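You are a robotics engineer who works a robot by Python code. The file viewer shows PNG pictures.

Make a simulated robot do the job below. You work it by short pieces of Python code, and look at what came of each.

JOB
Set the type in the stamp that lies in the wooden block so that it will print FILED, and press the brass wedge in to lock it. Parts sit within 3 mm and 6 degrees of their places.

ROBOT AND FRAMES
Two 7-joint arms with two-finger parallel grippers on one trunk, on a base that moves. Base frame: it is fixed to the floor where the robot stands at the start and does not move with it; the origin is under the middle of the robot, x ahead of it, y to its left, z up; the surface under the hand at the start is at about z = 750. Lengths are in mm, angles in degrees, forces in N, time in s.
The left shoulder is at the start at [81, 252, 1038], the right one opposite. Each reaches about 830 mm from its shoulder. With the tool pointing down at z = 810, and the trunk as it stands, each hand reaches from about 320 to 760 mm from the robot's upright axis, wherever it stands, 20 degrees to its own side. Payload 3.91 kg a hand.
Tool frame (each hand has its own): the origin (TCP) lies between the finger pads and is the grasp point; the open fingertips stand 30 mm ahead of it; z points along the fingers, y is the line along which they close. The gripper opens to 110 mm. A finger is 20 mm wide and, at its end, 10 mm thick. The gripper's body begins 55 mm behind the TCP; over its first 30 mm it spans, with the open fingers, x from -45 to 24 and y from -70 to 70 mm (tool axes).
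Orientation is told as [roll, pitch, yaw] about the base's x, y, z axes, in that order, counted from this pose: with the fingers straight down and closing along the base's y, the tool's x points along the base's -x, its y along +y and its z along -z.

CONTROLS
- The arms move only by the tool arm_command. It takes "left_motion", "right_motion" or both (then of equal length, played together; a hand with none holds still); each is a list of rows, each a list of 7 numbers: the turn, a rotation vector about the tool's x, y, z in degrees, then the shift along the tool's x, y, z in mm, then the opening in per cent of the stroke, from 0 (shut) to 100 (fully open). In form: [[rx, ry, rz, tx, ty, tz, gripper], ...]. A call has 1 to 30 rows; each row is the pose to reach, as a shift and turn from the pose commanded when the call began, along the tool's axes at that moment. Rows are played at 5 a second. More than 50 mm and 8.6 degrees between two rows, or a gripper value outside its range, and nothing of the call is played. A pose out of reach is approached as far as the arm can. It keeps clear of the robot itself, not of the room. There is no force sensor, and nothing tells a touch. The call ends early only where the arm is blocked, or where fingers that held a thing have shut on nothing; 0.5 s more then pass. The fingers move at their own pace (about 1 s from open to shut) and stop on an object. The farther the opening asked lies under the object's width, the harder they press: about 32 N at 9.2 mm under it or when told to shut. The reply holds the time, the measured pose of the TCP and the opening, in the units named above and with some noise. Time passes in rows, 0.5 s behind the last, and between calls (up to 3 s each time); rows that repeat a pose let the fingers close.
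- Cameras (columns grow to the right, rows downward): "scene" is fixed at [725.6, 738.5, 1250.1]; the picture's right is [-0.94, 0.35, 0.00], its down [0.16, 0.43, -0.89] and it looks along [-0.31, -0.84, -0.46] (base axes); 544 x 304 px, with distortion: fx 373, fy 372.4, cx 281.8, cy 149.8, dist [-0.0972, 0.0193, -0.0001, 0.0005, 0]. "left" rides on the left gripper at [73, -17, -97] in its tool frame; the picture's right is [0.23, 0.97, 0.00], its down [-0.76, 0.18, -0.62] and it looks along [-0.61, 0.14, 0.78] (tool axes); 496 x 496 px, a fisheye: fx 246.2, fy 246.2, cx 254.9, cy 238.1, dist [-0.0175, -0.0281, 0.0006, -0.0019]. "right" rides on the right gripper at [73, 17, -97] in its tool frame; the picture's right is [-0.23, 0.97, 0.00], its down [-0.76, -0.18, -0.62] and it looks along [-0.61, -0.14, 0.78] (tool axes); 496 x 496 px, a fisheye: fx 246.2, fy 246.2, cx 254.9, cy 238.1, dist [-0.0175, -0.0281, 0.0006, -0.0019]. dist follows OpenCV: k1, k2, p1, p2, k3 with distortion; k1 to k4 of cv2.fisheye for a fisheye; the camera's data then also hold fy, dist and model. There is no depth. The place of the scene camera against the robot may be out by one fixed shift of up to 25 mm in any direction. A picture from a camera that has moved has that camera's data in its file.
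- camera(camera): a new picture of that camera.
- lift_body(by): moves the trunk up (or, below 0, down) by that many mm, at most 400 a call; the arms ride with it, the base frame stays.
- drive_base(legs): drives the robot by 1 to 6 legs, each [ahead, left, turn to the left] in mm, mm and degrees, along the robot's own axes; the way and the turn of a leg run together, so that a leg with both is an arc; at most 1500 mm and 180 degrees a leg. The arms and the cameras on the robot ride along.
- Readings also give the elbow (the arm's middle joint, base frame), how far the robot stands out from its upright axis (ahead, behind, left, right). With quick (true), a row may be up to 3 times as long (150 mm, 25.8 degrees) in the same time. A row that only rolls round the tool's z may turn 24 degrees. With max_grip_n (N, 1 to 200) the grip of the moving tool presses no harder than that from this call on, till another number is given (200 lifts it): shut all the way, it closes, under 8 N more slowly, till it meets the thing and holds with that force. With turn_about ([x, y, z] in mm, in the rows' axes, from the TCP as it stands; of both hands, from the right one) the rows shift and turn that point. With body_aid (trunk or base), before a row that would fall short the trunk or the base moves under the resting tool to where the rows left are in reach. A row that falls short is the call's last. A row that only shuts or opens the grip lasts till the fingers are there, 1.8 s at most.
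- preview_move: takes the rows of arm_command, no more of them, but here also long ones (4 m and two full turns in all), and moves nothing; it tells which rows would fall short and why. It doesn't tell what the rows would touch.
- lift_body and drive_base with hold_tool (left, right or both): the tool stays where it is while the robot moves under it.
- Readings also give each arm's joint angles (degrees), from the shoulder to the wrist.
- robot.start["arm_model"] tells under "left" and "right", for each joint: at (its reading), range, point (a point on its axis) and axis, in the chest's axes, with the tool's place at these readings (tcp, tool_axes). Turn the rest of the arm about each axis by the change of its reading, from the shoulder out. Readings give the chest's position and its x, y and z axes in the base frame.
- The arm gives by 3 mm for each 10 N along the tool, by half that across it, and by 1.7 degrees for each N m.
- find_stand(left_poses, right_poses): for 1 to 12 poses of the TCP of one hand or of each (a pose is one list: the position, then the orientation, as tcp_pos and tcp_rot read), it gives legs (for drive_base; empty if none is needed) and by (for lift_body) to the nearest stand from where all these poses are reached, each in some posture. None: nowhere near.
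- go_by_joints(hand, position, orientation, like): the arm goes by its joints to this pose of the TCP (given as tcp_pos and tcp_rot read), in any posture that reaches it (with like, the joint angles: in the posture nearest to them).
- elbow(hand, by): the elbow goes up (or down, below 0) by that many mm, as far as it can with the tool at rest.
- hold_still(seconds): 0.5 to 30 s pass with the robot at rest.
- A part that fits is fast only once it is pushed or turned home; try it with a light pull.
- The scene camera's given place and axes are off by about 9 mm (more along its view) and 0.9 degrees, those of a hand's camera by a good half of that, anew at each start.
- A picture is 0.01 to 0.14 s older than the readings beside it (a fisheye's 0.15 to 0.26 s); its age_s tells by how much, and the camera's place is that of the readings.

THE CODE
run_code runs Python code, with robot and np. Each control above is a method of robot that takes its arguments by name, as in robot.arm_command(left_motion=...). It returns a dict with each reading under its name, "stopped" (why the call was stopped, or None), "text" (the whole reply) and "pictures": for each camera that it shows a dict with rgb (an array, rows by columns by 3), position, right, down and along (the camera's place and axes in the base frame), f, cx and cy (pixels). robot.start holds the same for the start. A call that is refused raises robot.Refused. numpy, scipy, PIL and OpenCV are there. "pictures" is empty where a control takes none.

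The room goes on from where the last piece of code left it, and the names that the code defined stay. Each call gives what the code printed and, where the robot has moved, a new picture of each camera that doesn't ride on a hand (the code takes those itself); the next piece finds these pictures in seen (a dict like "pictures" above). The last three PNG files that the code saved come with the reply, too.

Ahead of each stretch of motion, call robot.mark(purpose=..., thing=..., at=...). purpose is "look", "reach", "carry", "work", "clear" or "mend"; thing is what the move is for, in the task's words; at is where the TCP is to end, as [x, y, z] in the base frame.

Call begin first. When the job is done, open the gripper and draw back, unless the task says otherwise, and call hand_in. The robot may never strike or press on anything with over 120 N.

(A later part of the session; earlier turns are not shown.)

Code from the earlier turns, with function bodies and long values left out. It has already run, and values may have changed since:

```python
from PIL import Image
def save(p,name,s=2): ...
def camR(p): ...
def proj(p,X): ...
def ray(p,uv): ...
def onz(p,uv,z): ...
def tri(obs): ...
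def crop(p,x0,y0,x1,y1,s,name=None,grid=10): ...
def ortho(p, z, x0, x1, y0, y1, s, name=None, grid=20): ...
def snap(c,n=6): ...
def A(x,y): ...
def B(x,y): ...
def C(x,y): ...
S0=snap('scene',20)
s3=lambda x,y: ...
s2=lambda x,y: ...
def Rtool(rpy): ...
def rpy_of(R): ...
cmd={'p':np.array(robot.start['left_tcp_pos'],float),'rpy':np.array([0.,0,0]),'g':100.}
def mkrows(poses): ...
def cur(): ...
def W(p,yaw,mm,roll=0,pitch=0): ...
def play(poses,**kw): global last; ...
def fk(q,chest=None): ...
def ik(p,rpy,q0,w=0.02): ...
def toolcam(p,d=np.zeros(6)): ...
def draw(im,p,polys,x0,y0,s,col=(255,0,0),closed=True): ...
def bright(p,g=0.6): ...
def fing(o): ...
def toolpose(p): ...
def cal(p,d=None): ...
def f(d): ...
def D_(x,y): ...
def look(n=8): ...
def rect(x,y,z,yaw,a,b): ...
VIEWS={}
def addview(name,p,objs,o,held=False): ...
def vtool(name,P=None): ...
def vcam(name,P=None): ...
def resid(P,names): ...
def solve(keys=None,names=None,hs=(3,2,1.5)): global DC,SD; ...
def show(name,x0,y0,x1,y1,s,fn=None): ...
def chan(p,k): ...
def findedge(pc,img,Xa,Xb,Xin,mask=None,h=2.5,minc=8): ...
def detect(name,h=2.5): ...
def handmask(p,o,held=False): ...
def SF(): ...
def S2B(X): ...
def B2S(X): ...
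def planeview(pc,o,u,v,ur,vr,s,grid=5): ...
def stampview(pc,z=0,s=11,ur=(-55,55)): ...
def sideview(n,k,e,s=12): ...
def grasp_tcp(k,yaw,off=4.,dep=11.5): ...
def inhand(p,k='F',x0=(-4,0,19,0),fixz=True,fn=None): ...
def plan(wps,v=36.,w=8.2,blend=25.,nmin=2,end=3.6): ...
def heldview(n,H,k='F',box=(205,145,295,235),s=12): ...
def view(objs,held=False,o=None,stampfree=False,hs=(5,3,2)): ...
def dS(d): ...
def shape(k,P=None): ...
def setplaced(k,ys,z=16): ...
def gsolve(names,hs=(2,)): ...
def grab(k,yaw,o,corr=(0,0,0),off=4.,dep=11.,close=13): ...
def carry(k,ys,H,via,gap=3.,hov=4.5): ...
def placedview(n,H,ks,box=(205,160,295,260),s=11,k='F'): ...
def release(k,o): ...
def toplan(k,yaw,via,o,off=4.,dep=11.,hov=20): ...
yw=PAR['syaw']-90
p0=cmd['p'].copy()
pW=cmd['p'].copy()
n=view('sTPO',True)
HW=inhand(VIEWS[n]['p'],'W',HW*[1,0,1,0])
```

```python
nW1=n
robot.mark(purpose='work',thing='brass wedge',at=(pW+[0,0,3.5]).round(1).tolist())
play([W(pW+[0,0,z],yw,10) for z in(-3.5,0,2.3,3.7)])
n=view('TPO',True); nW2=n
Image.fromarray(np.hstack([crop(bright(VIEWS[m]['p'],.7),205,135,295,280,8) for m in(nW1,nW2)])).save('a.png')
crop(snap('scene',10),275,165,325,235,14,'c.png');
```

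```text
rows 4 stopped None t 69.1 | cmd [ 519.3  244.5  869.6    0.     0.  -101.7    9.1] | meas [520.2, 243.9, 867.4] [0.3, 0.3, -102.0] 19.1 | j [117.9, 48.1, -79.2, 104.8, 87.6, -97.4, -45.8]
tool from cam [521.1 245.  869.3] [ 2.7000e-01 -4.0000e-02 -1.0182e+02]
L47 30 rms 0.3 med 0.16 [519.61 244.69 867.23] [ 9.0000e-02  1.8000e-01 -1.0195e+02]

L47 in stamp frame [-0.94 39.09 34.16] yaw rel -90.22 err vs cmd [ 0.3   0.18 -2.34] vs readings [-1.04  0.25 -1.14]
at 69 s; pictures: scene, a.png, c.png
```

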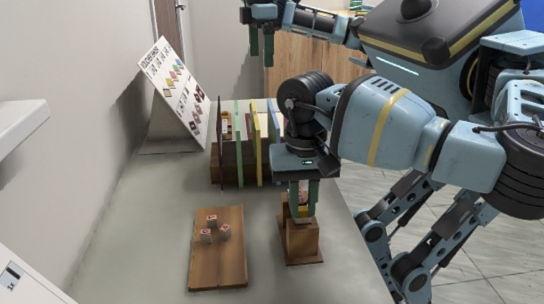

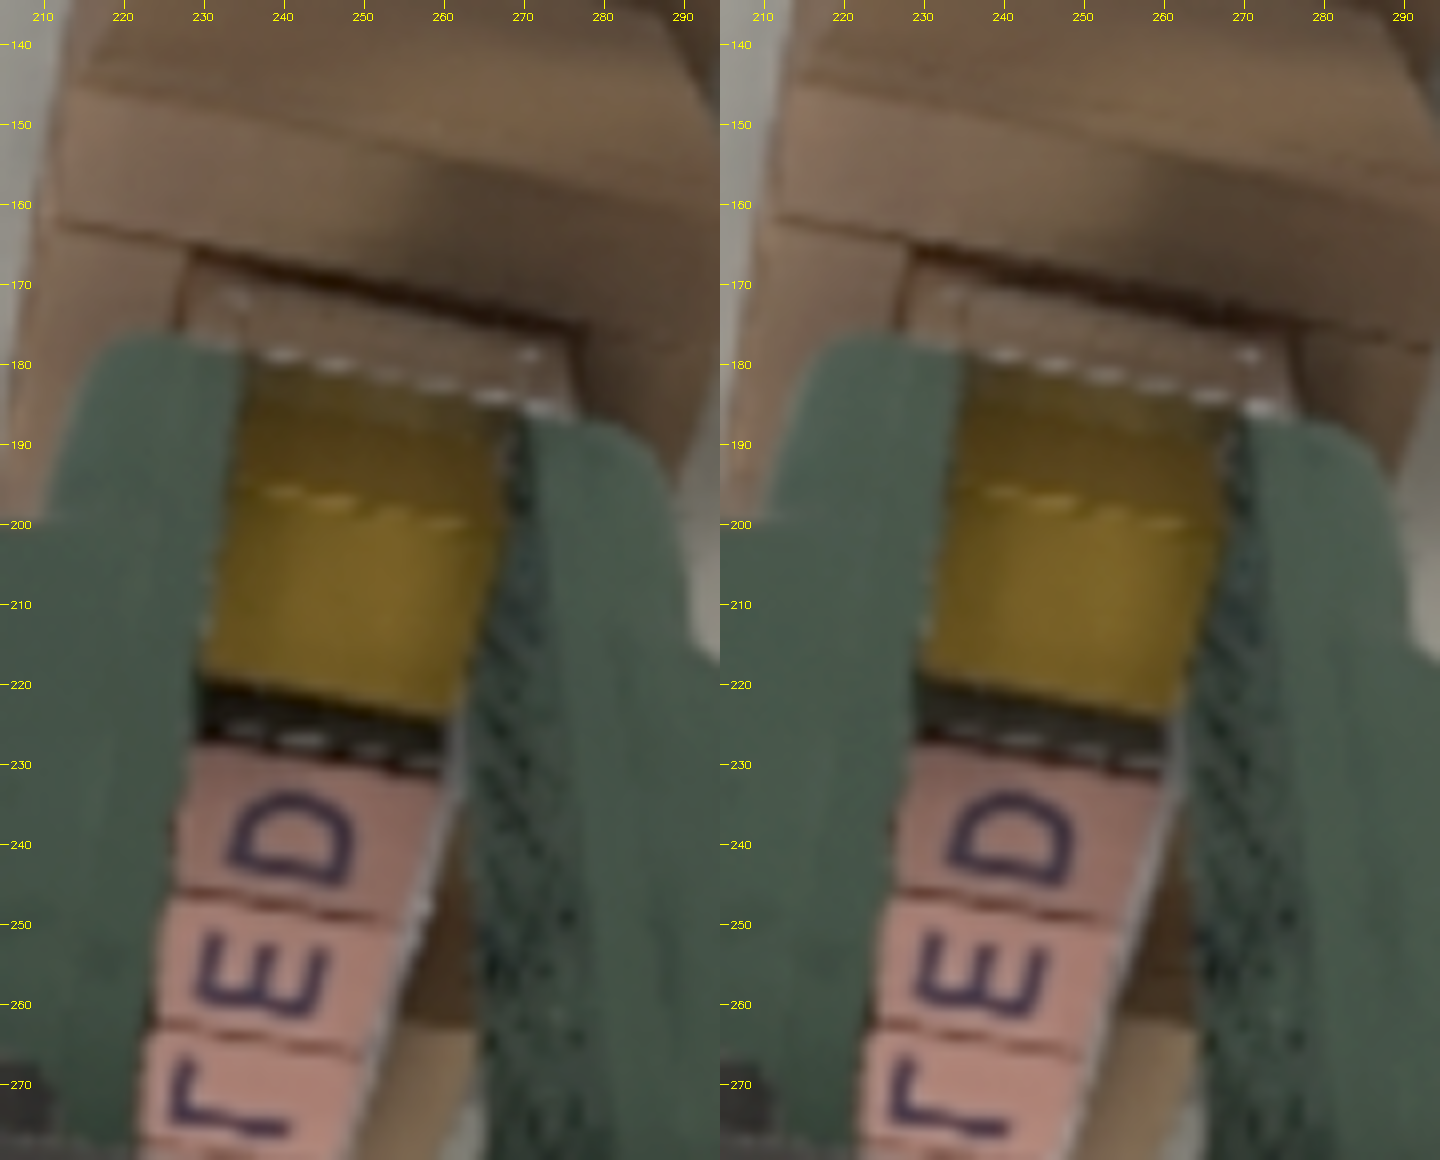

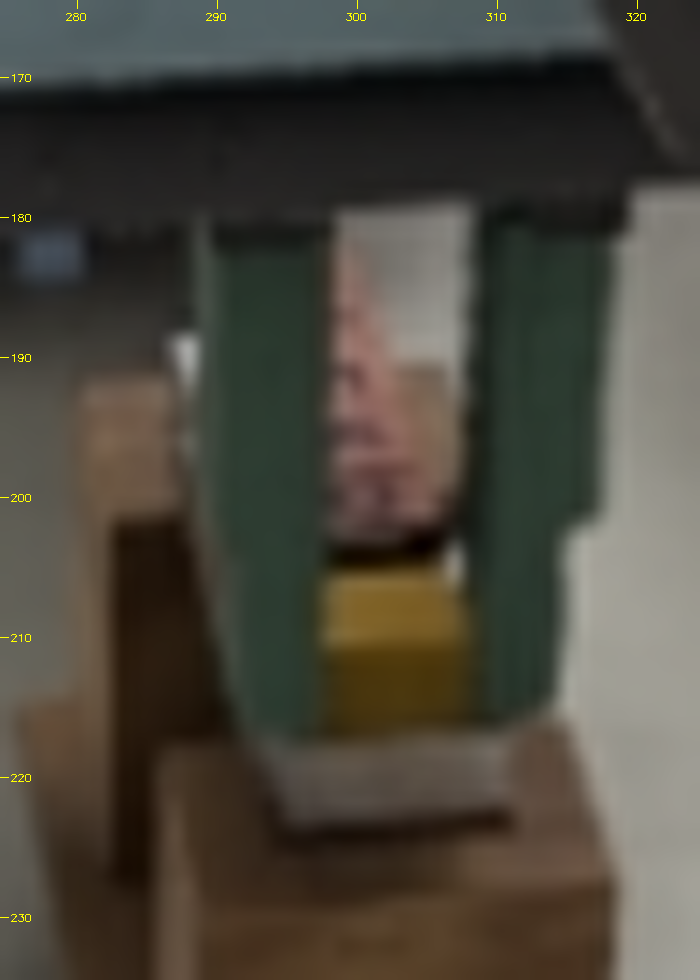

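```python
play([W(pW+[0,0,z],yw,10) for z in(5.2,5.7)])
n=view('TPO',True); nW3=n
Image.fromarray(np.hstack([crop(bright(VIEWS[m]['p'],.7),205,135,295,280,8) for m in(nW1,nW3)])).save('a.png')
crop(snap('scene',10),275,165,325,235,14,'c.png');
```

```text
rows 2 stopped None t 69.7 | cmd [ 519.3  244.5  871.6    0.     0.  -101.7    9.1] | meas [519.6, 245.5, 869.4] [0.2, 0.0, -101.7] 19.1 | j [117.9, 48.3, -78.9, 104.8, 87.9, -97.4, -45.7]
tool from cam [521.2 243.  869.7] [ 2.7000e-01  8.0000e-02 -1.0171e+02]
L48 30 rms 0.31 med 0.07 [519.77 244.79 868.51] [ 7.0000e-02  1.0000e-01 -1.0169e+02]

L48 in stamp frame [-0.81 39.22 35.45] yaw rel -89.96 err vs cmd [ 0.46  0.27 -3.05] vs readings [-0.62  0.55 -1.03]
at 70 s; pictures: scene, a.png, c.png
```

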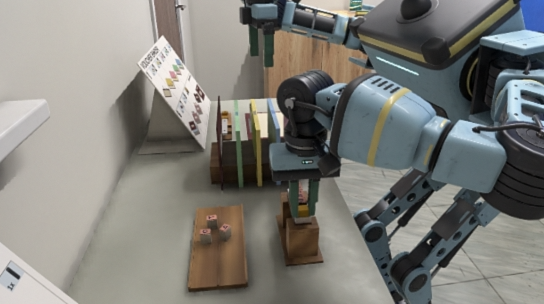

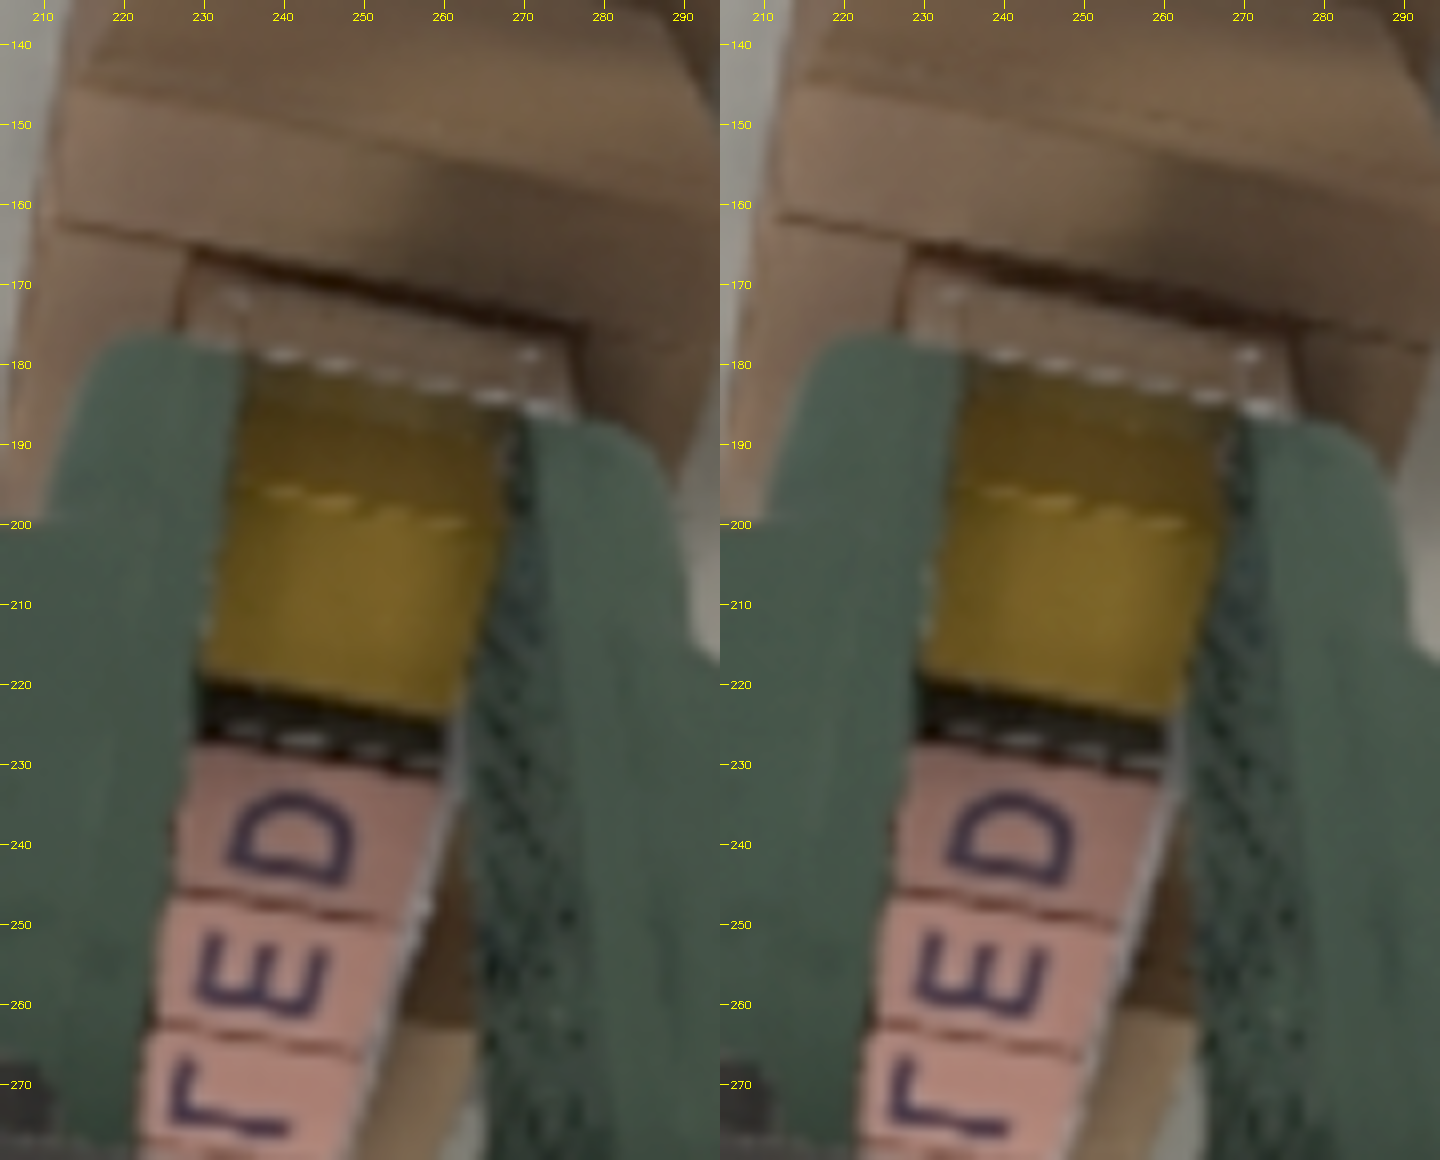

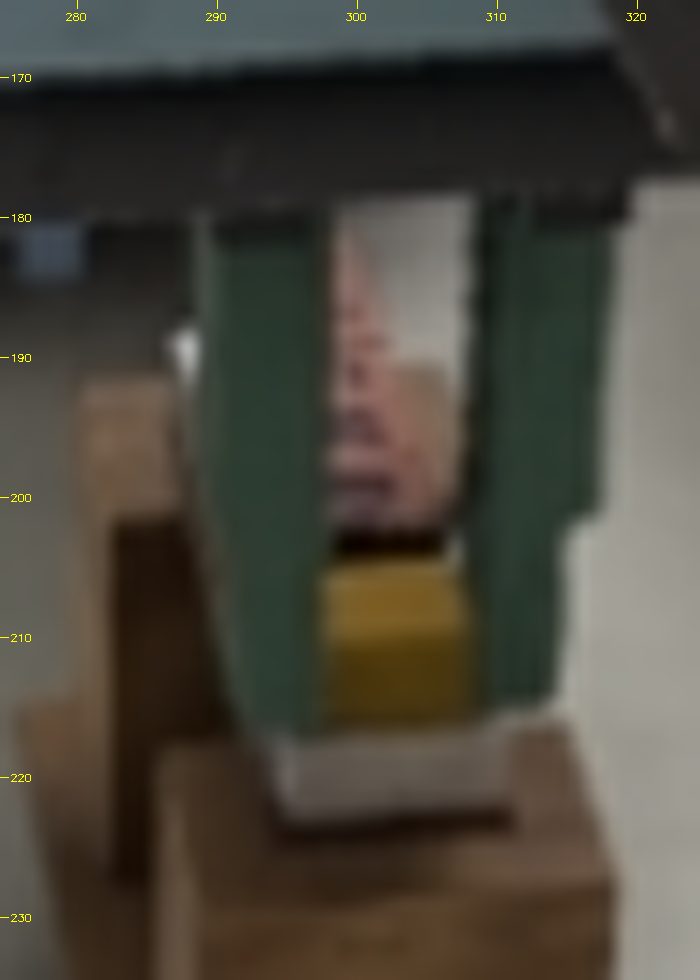

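```python
robot.mark(purpose='work',thing='brass wedge',at=pW.round(1).tolist())
play([W(pW+[0,0,z],yw,10) for z in(3,.8,-.5)])
n=view('sTPO',True)
```

```text
rows 3 stopped None t 70.7 | cmd [ 519.3  244.5  865.4    0.     0.  -101.7    9.1] | meas [519.7, 244.1, 867.4] [0.2, -0.1, -101.7] 19.1 | j [117.6, 48.3, -79.0, 104.7, 87.6, -97.1, -45.9]
tool from cam [519.9 243.8 865.9] [ 1.9000e-01 -7.0000e-02 -1.0183e+02]
L49 33 rms 0.26 med 0.2 [519.82 244.67 866.12] [ 1.2000e-01 -3.0000e-02 -1.0169e+02]

L49 in stamp frame [-0.73 39.11 33.05] yaw rel -89.96 err vs cmd [0.51 0.15 0.75] vs readings [ 0.01  0.74 -0.55]
at 71 s; pictures: scene
```

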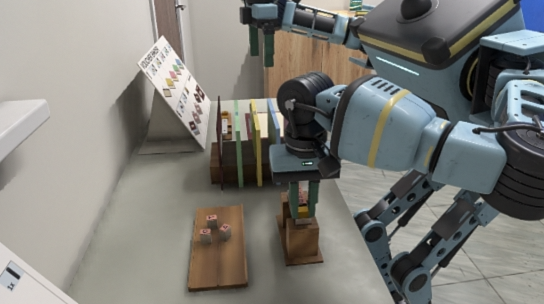

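```python
end=pW+[0,0,105]
robot.mark(purpose='clear',thing='brass wedge',at=end.round(1).tolist())
q=W(cmd['p'],yw,32); g0=cmd['g']; cmd['g']=q[6]
ps=[q]+plan([W(pW+[0,0,30],yw,50),W(end,yw,100)],v=30); cmd['g']=g0
play(ps)
n=view('sTPO'); nE=n
setplaced('W',35.1,10.9)
VIEWS[n]['objs']=list('sTPO')
solve(['sx','sy','syaw']+[n+'_%d'%i for i in range(6)],[n],(2.5,2))
save(bright(VIEWS[n]['p'],.8),'a.png')
a=stampview(bright(vcam(n),.8),16,12); b=stampview(bright(vcam(n),.8),0,12)
Image.fromarray(np.vstack([a,b,a[:,::-1]])).save('b.png')
S1=snap('scene',12)
Image.fromarray(np.vstack([crop(S0,120,85,340,300,4),crop(S1,120,85,340,300,4)])).save('c.png')
```

```text
rows 8 stopped None t 73.0 | cmd [ 519.3  244.5  970.9    0.     0.  -101.7   90.9] | meas [520.5, 245.0, 971.4] [0.1, 0.0, -101.8] 98.4 | j [131.8, 46.3, -79.5, 100.2, 98.6, -104.9, -46.2]
tool from cam [521.4 244.4 972.4] [ 1.1000e-01  3.0000e-02 -1.0177e+02]
L50 48 rms 0.3 med 0.2 [520.87 244.52 971.36] [ 2.0000e-02  4.0000e-02 -1.0181e+02]

L50 in stamp frame [  0.33  39.19 138.3 ] yaw rel -90.08 err vs cmd [1.56 0.01 0.5 ] vs readings [-0.09 -0.15 -0.54]
L50 48 rms 0.25 med 0.15 [520.67 244.71 971.4 ] [ 4.000e-02  3.000e-02 -1.018e+02]
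sx 512.48(0.26), sy 206.77(0.34), syaw -11.31(0.20)
at 73 s; pictures: scene, a.png, b.png, c.png
```

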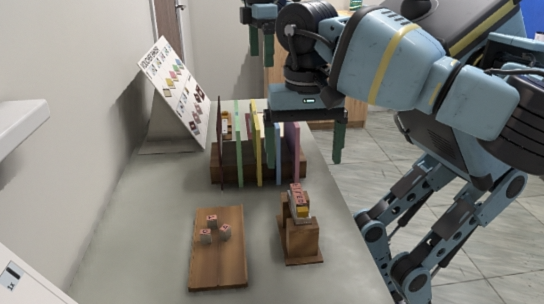

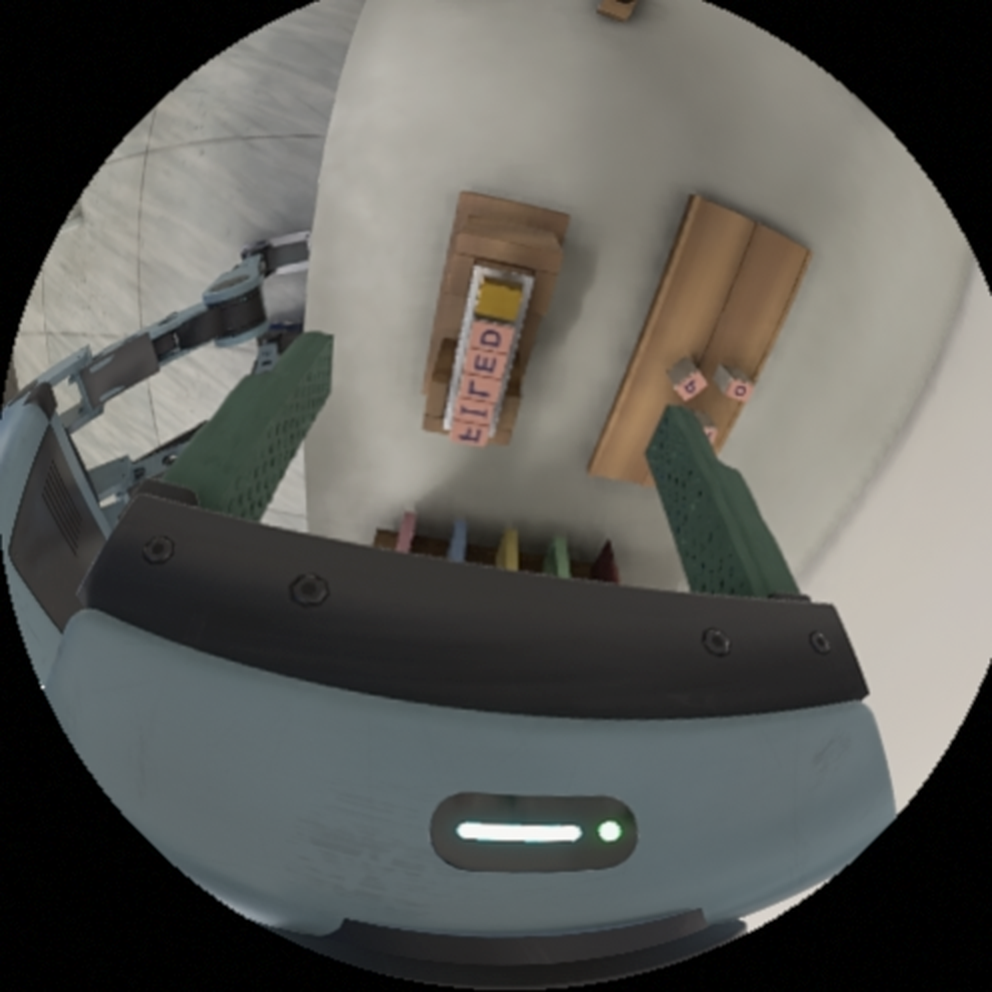

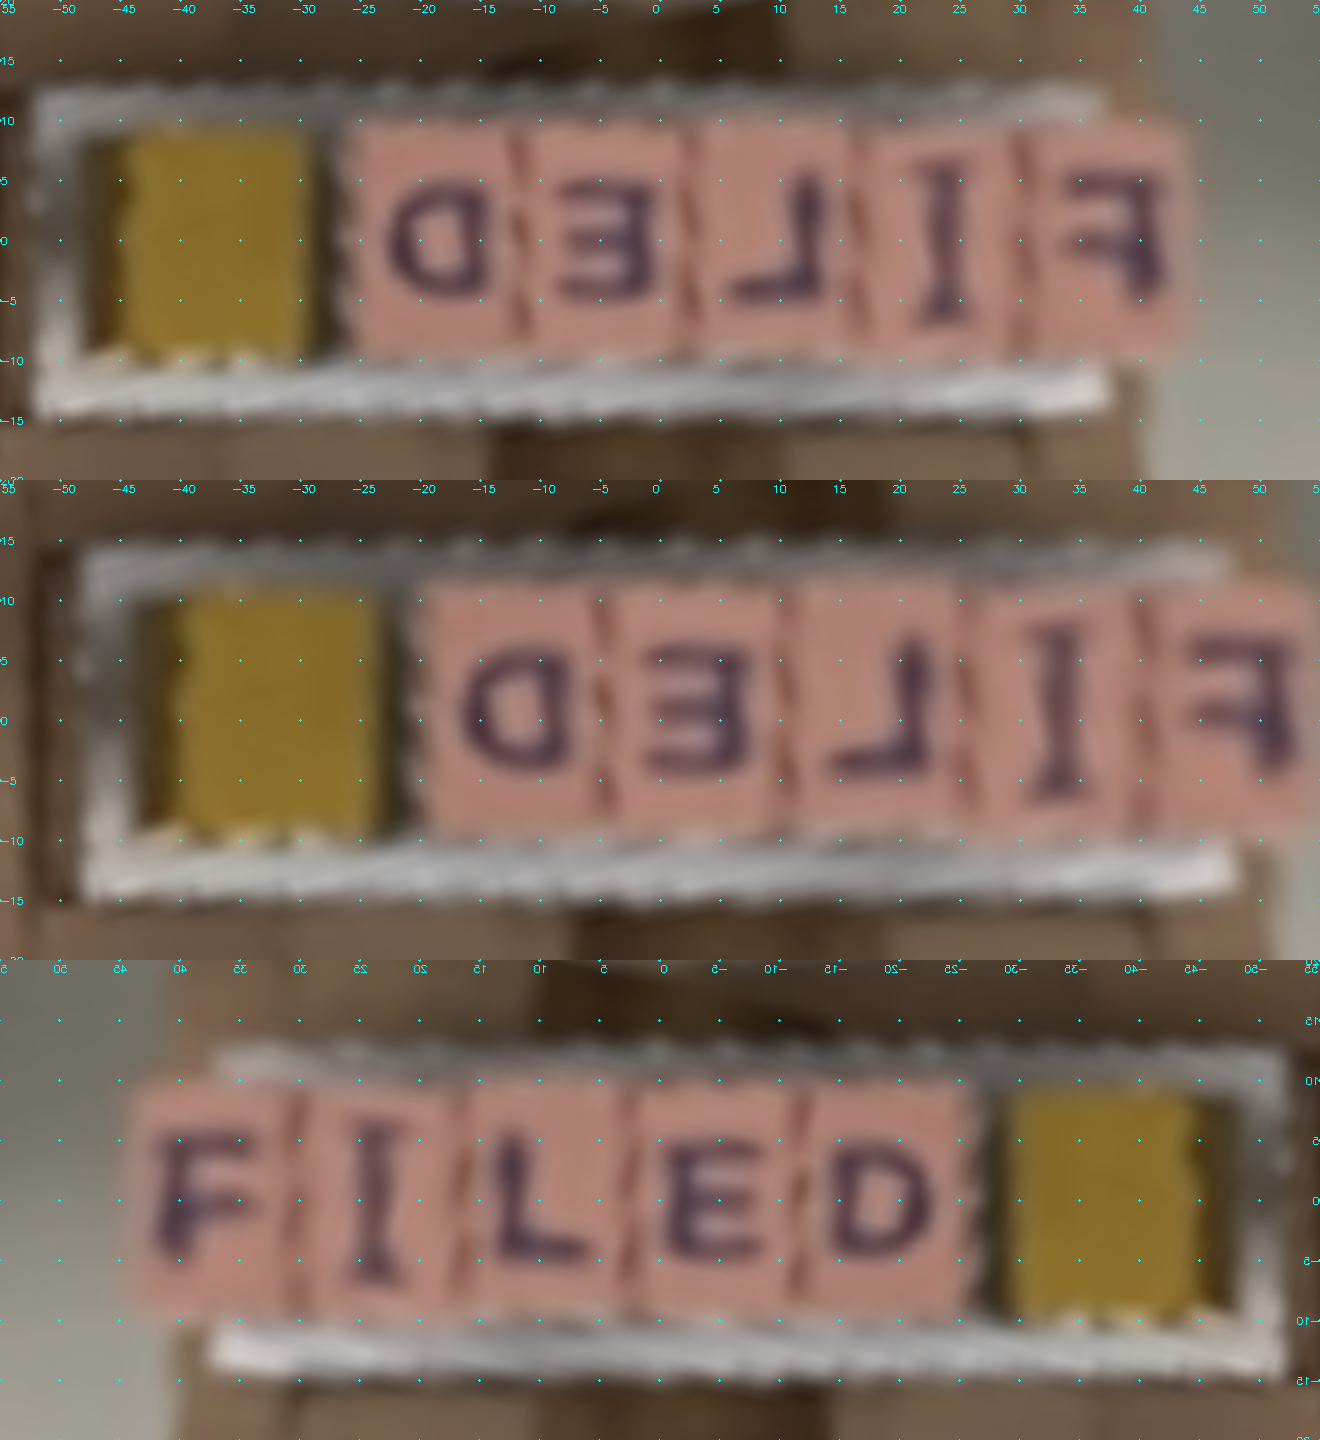

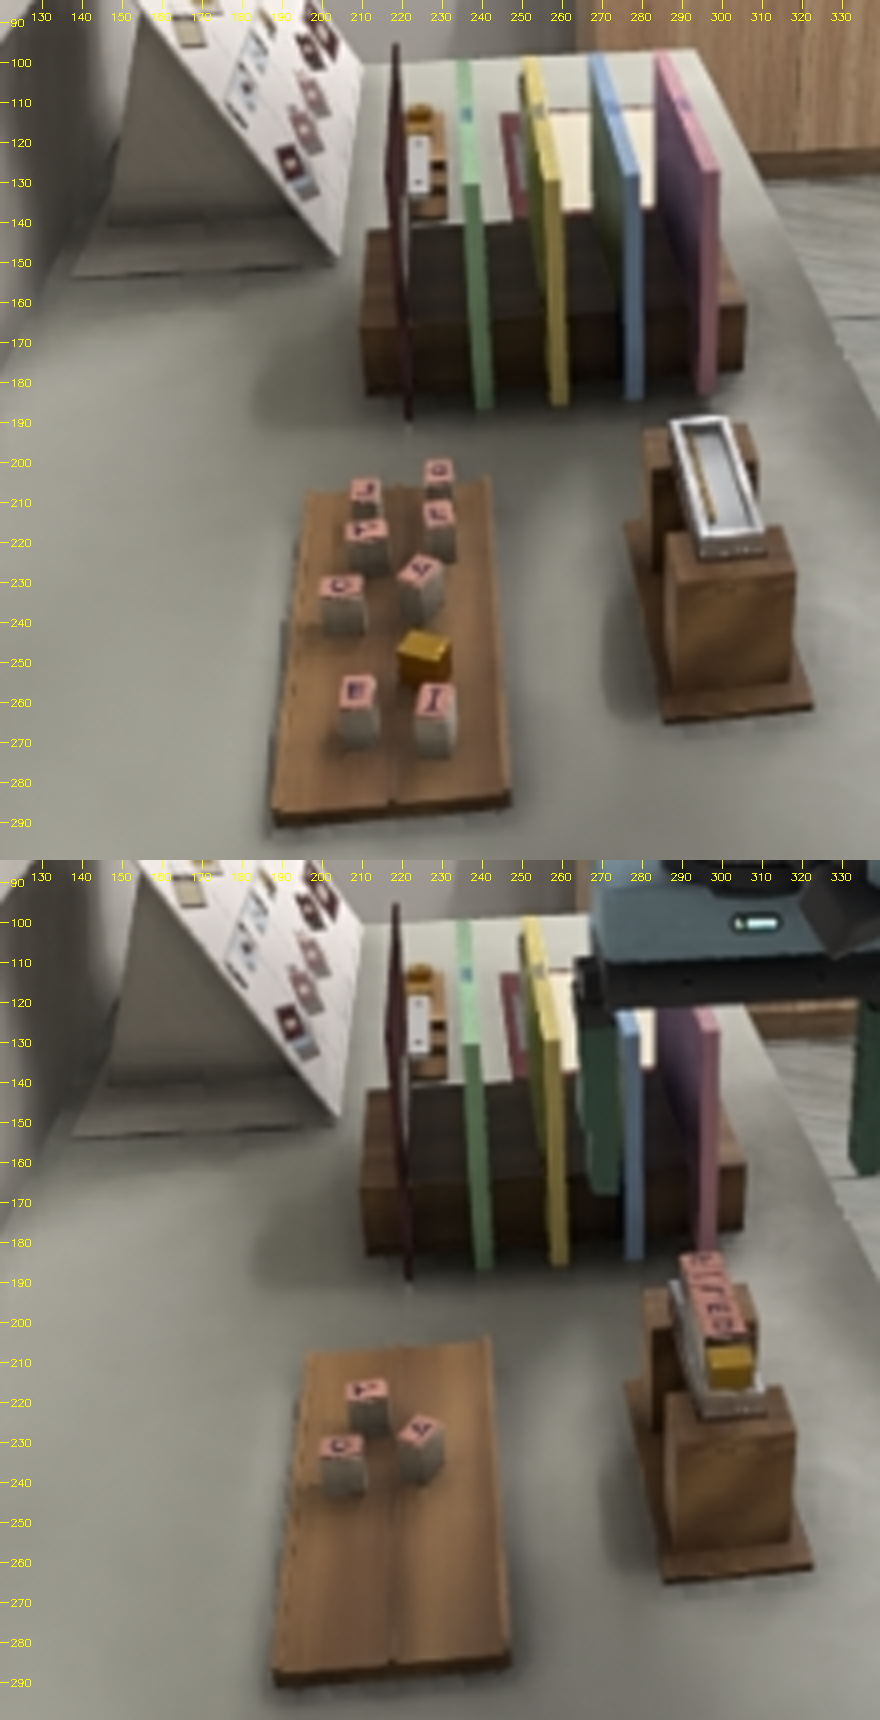

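Request:
hand_in()

```text
Handed in.
```

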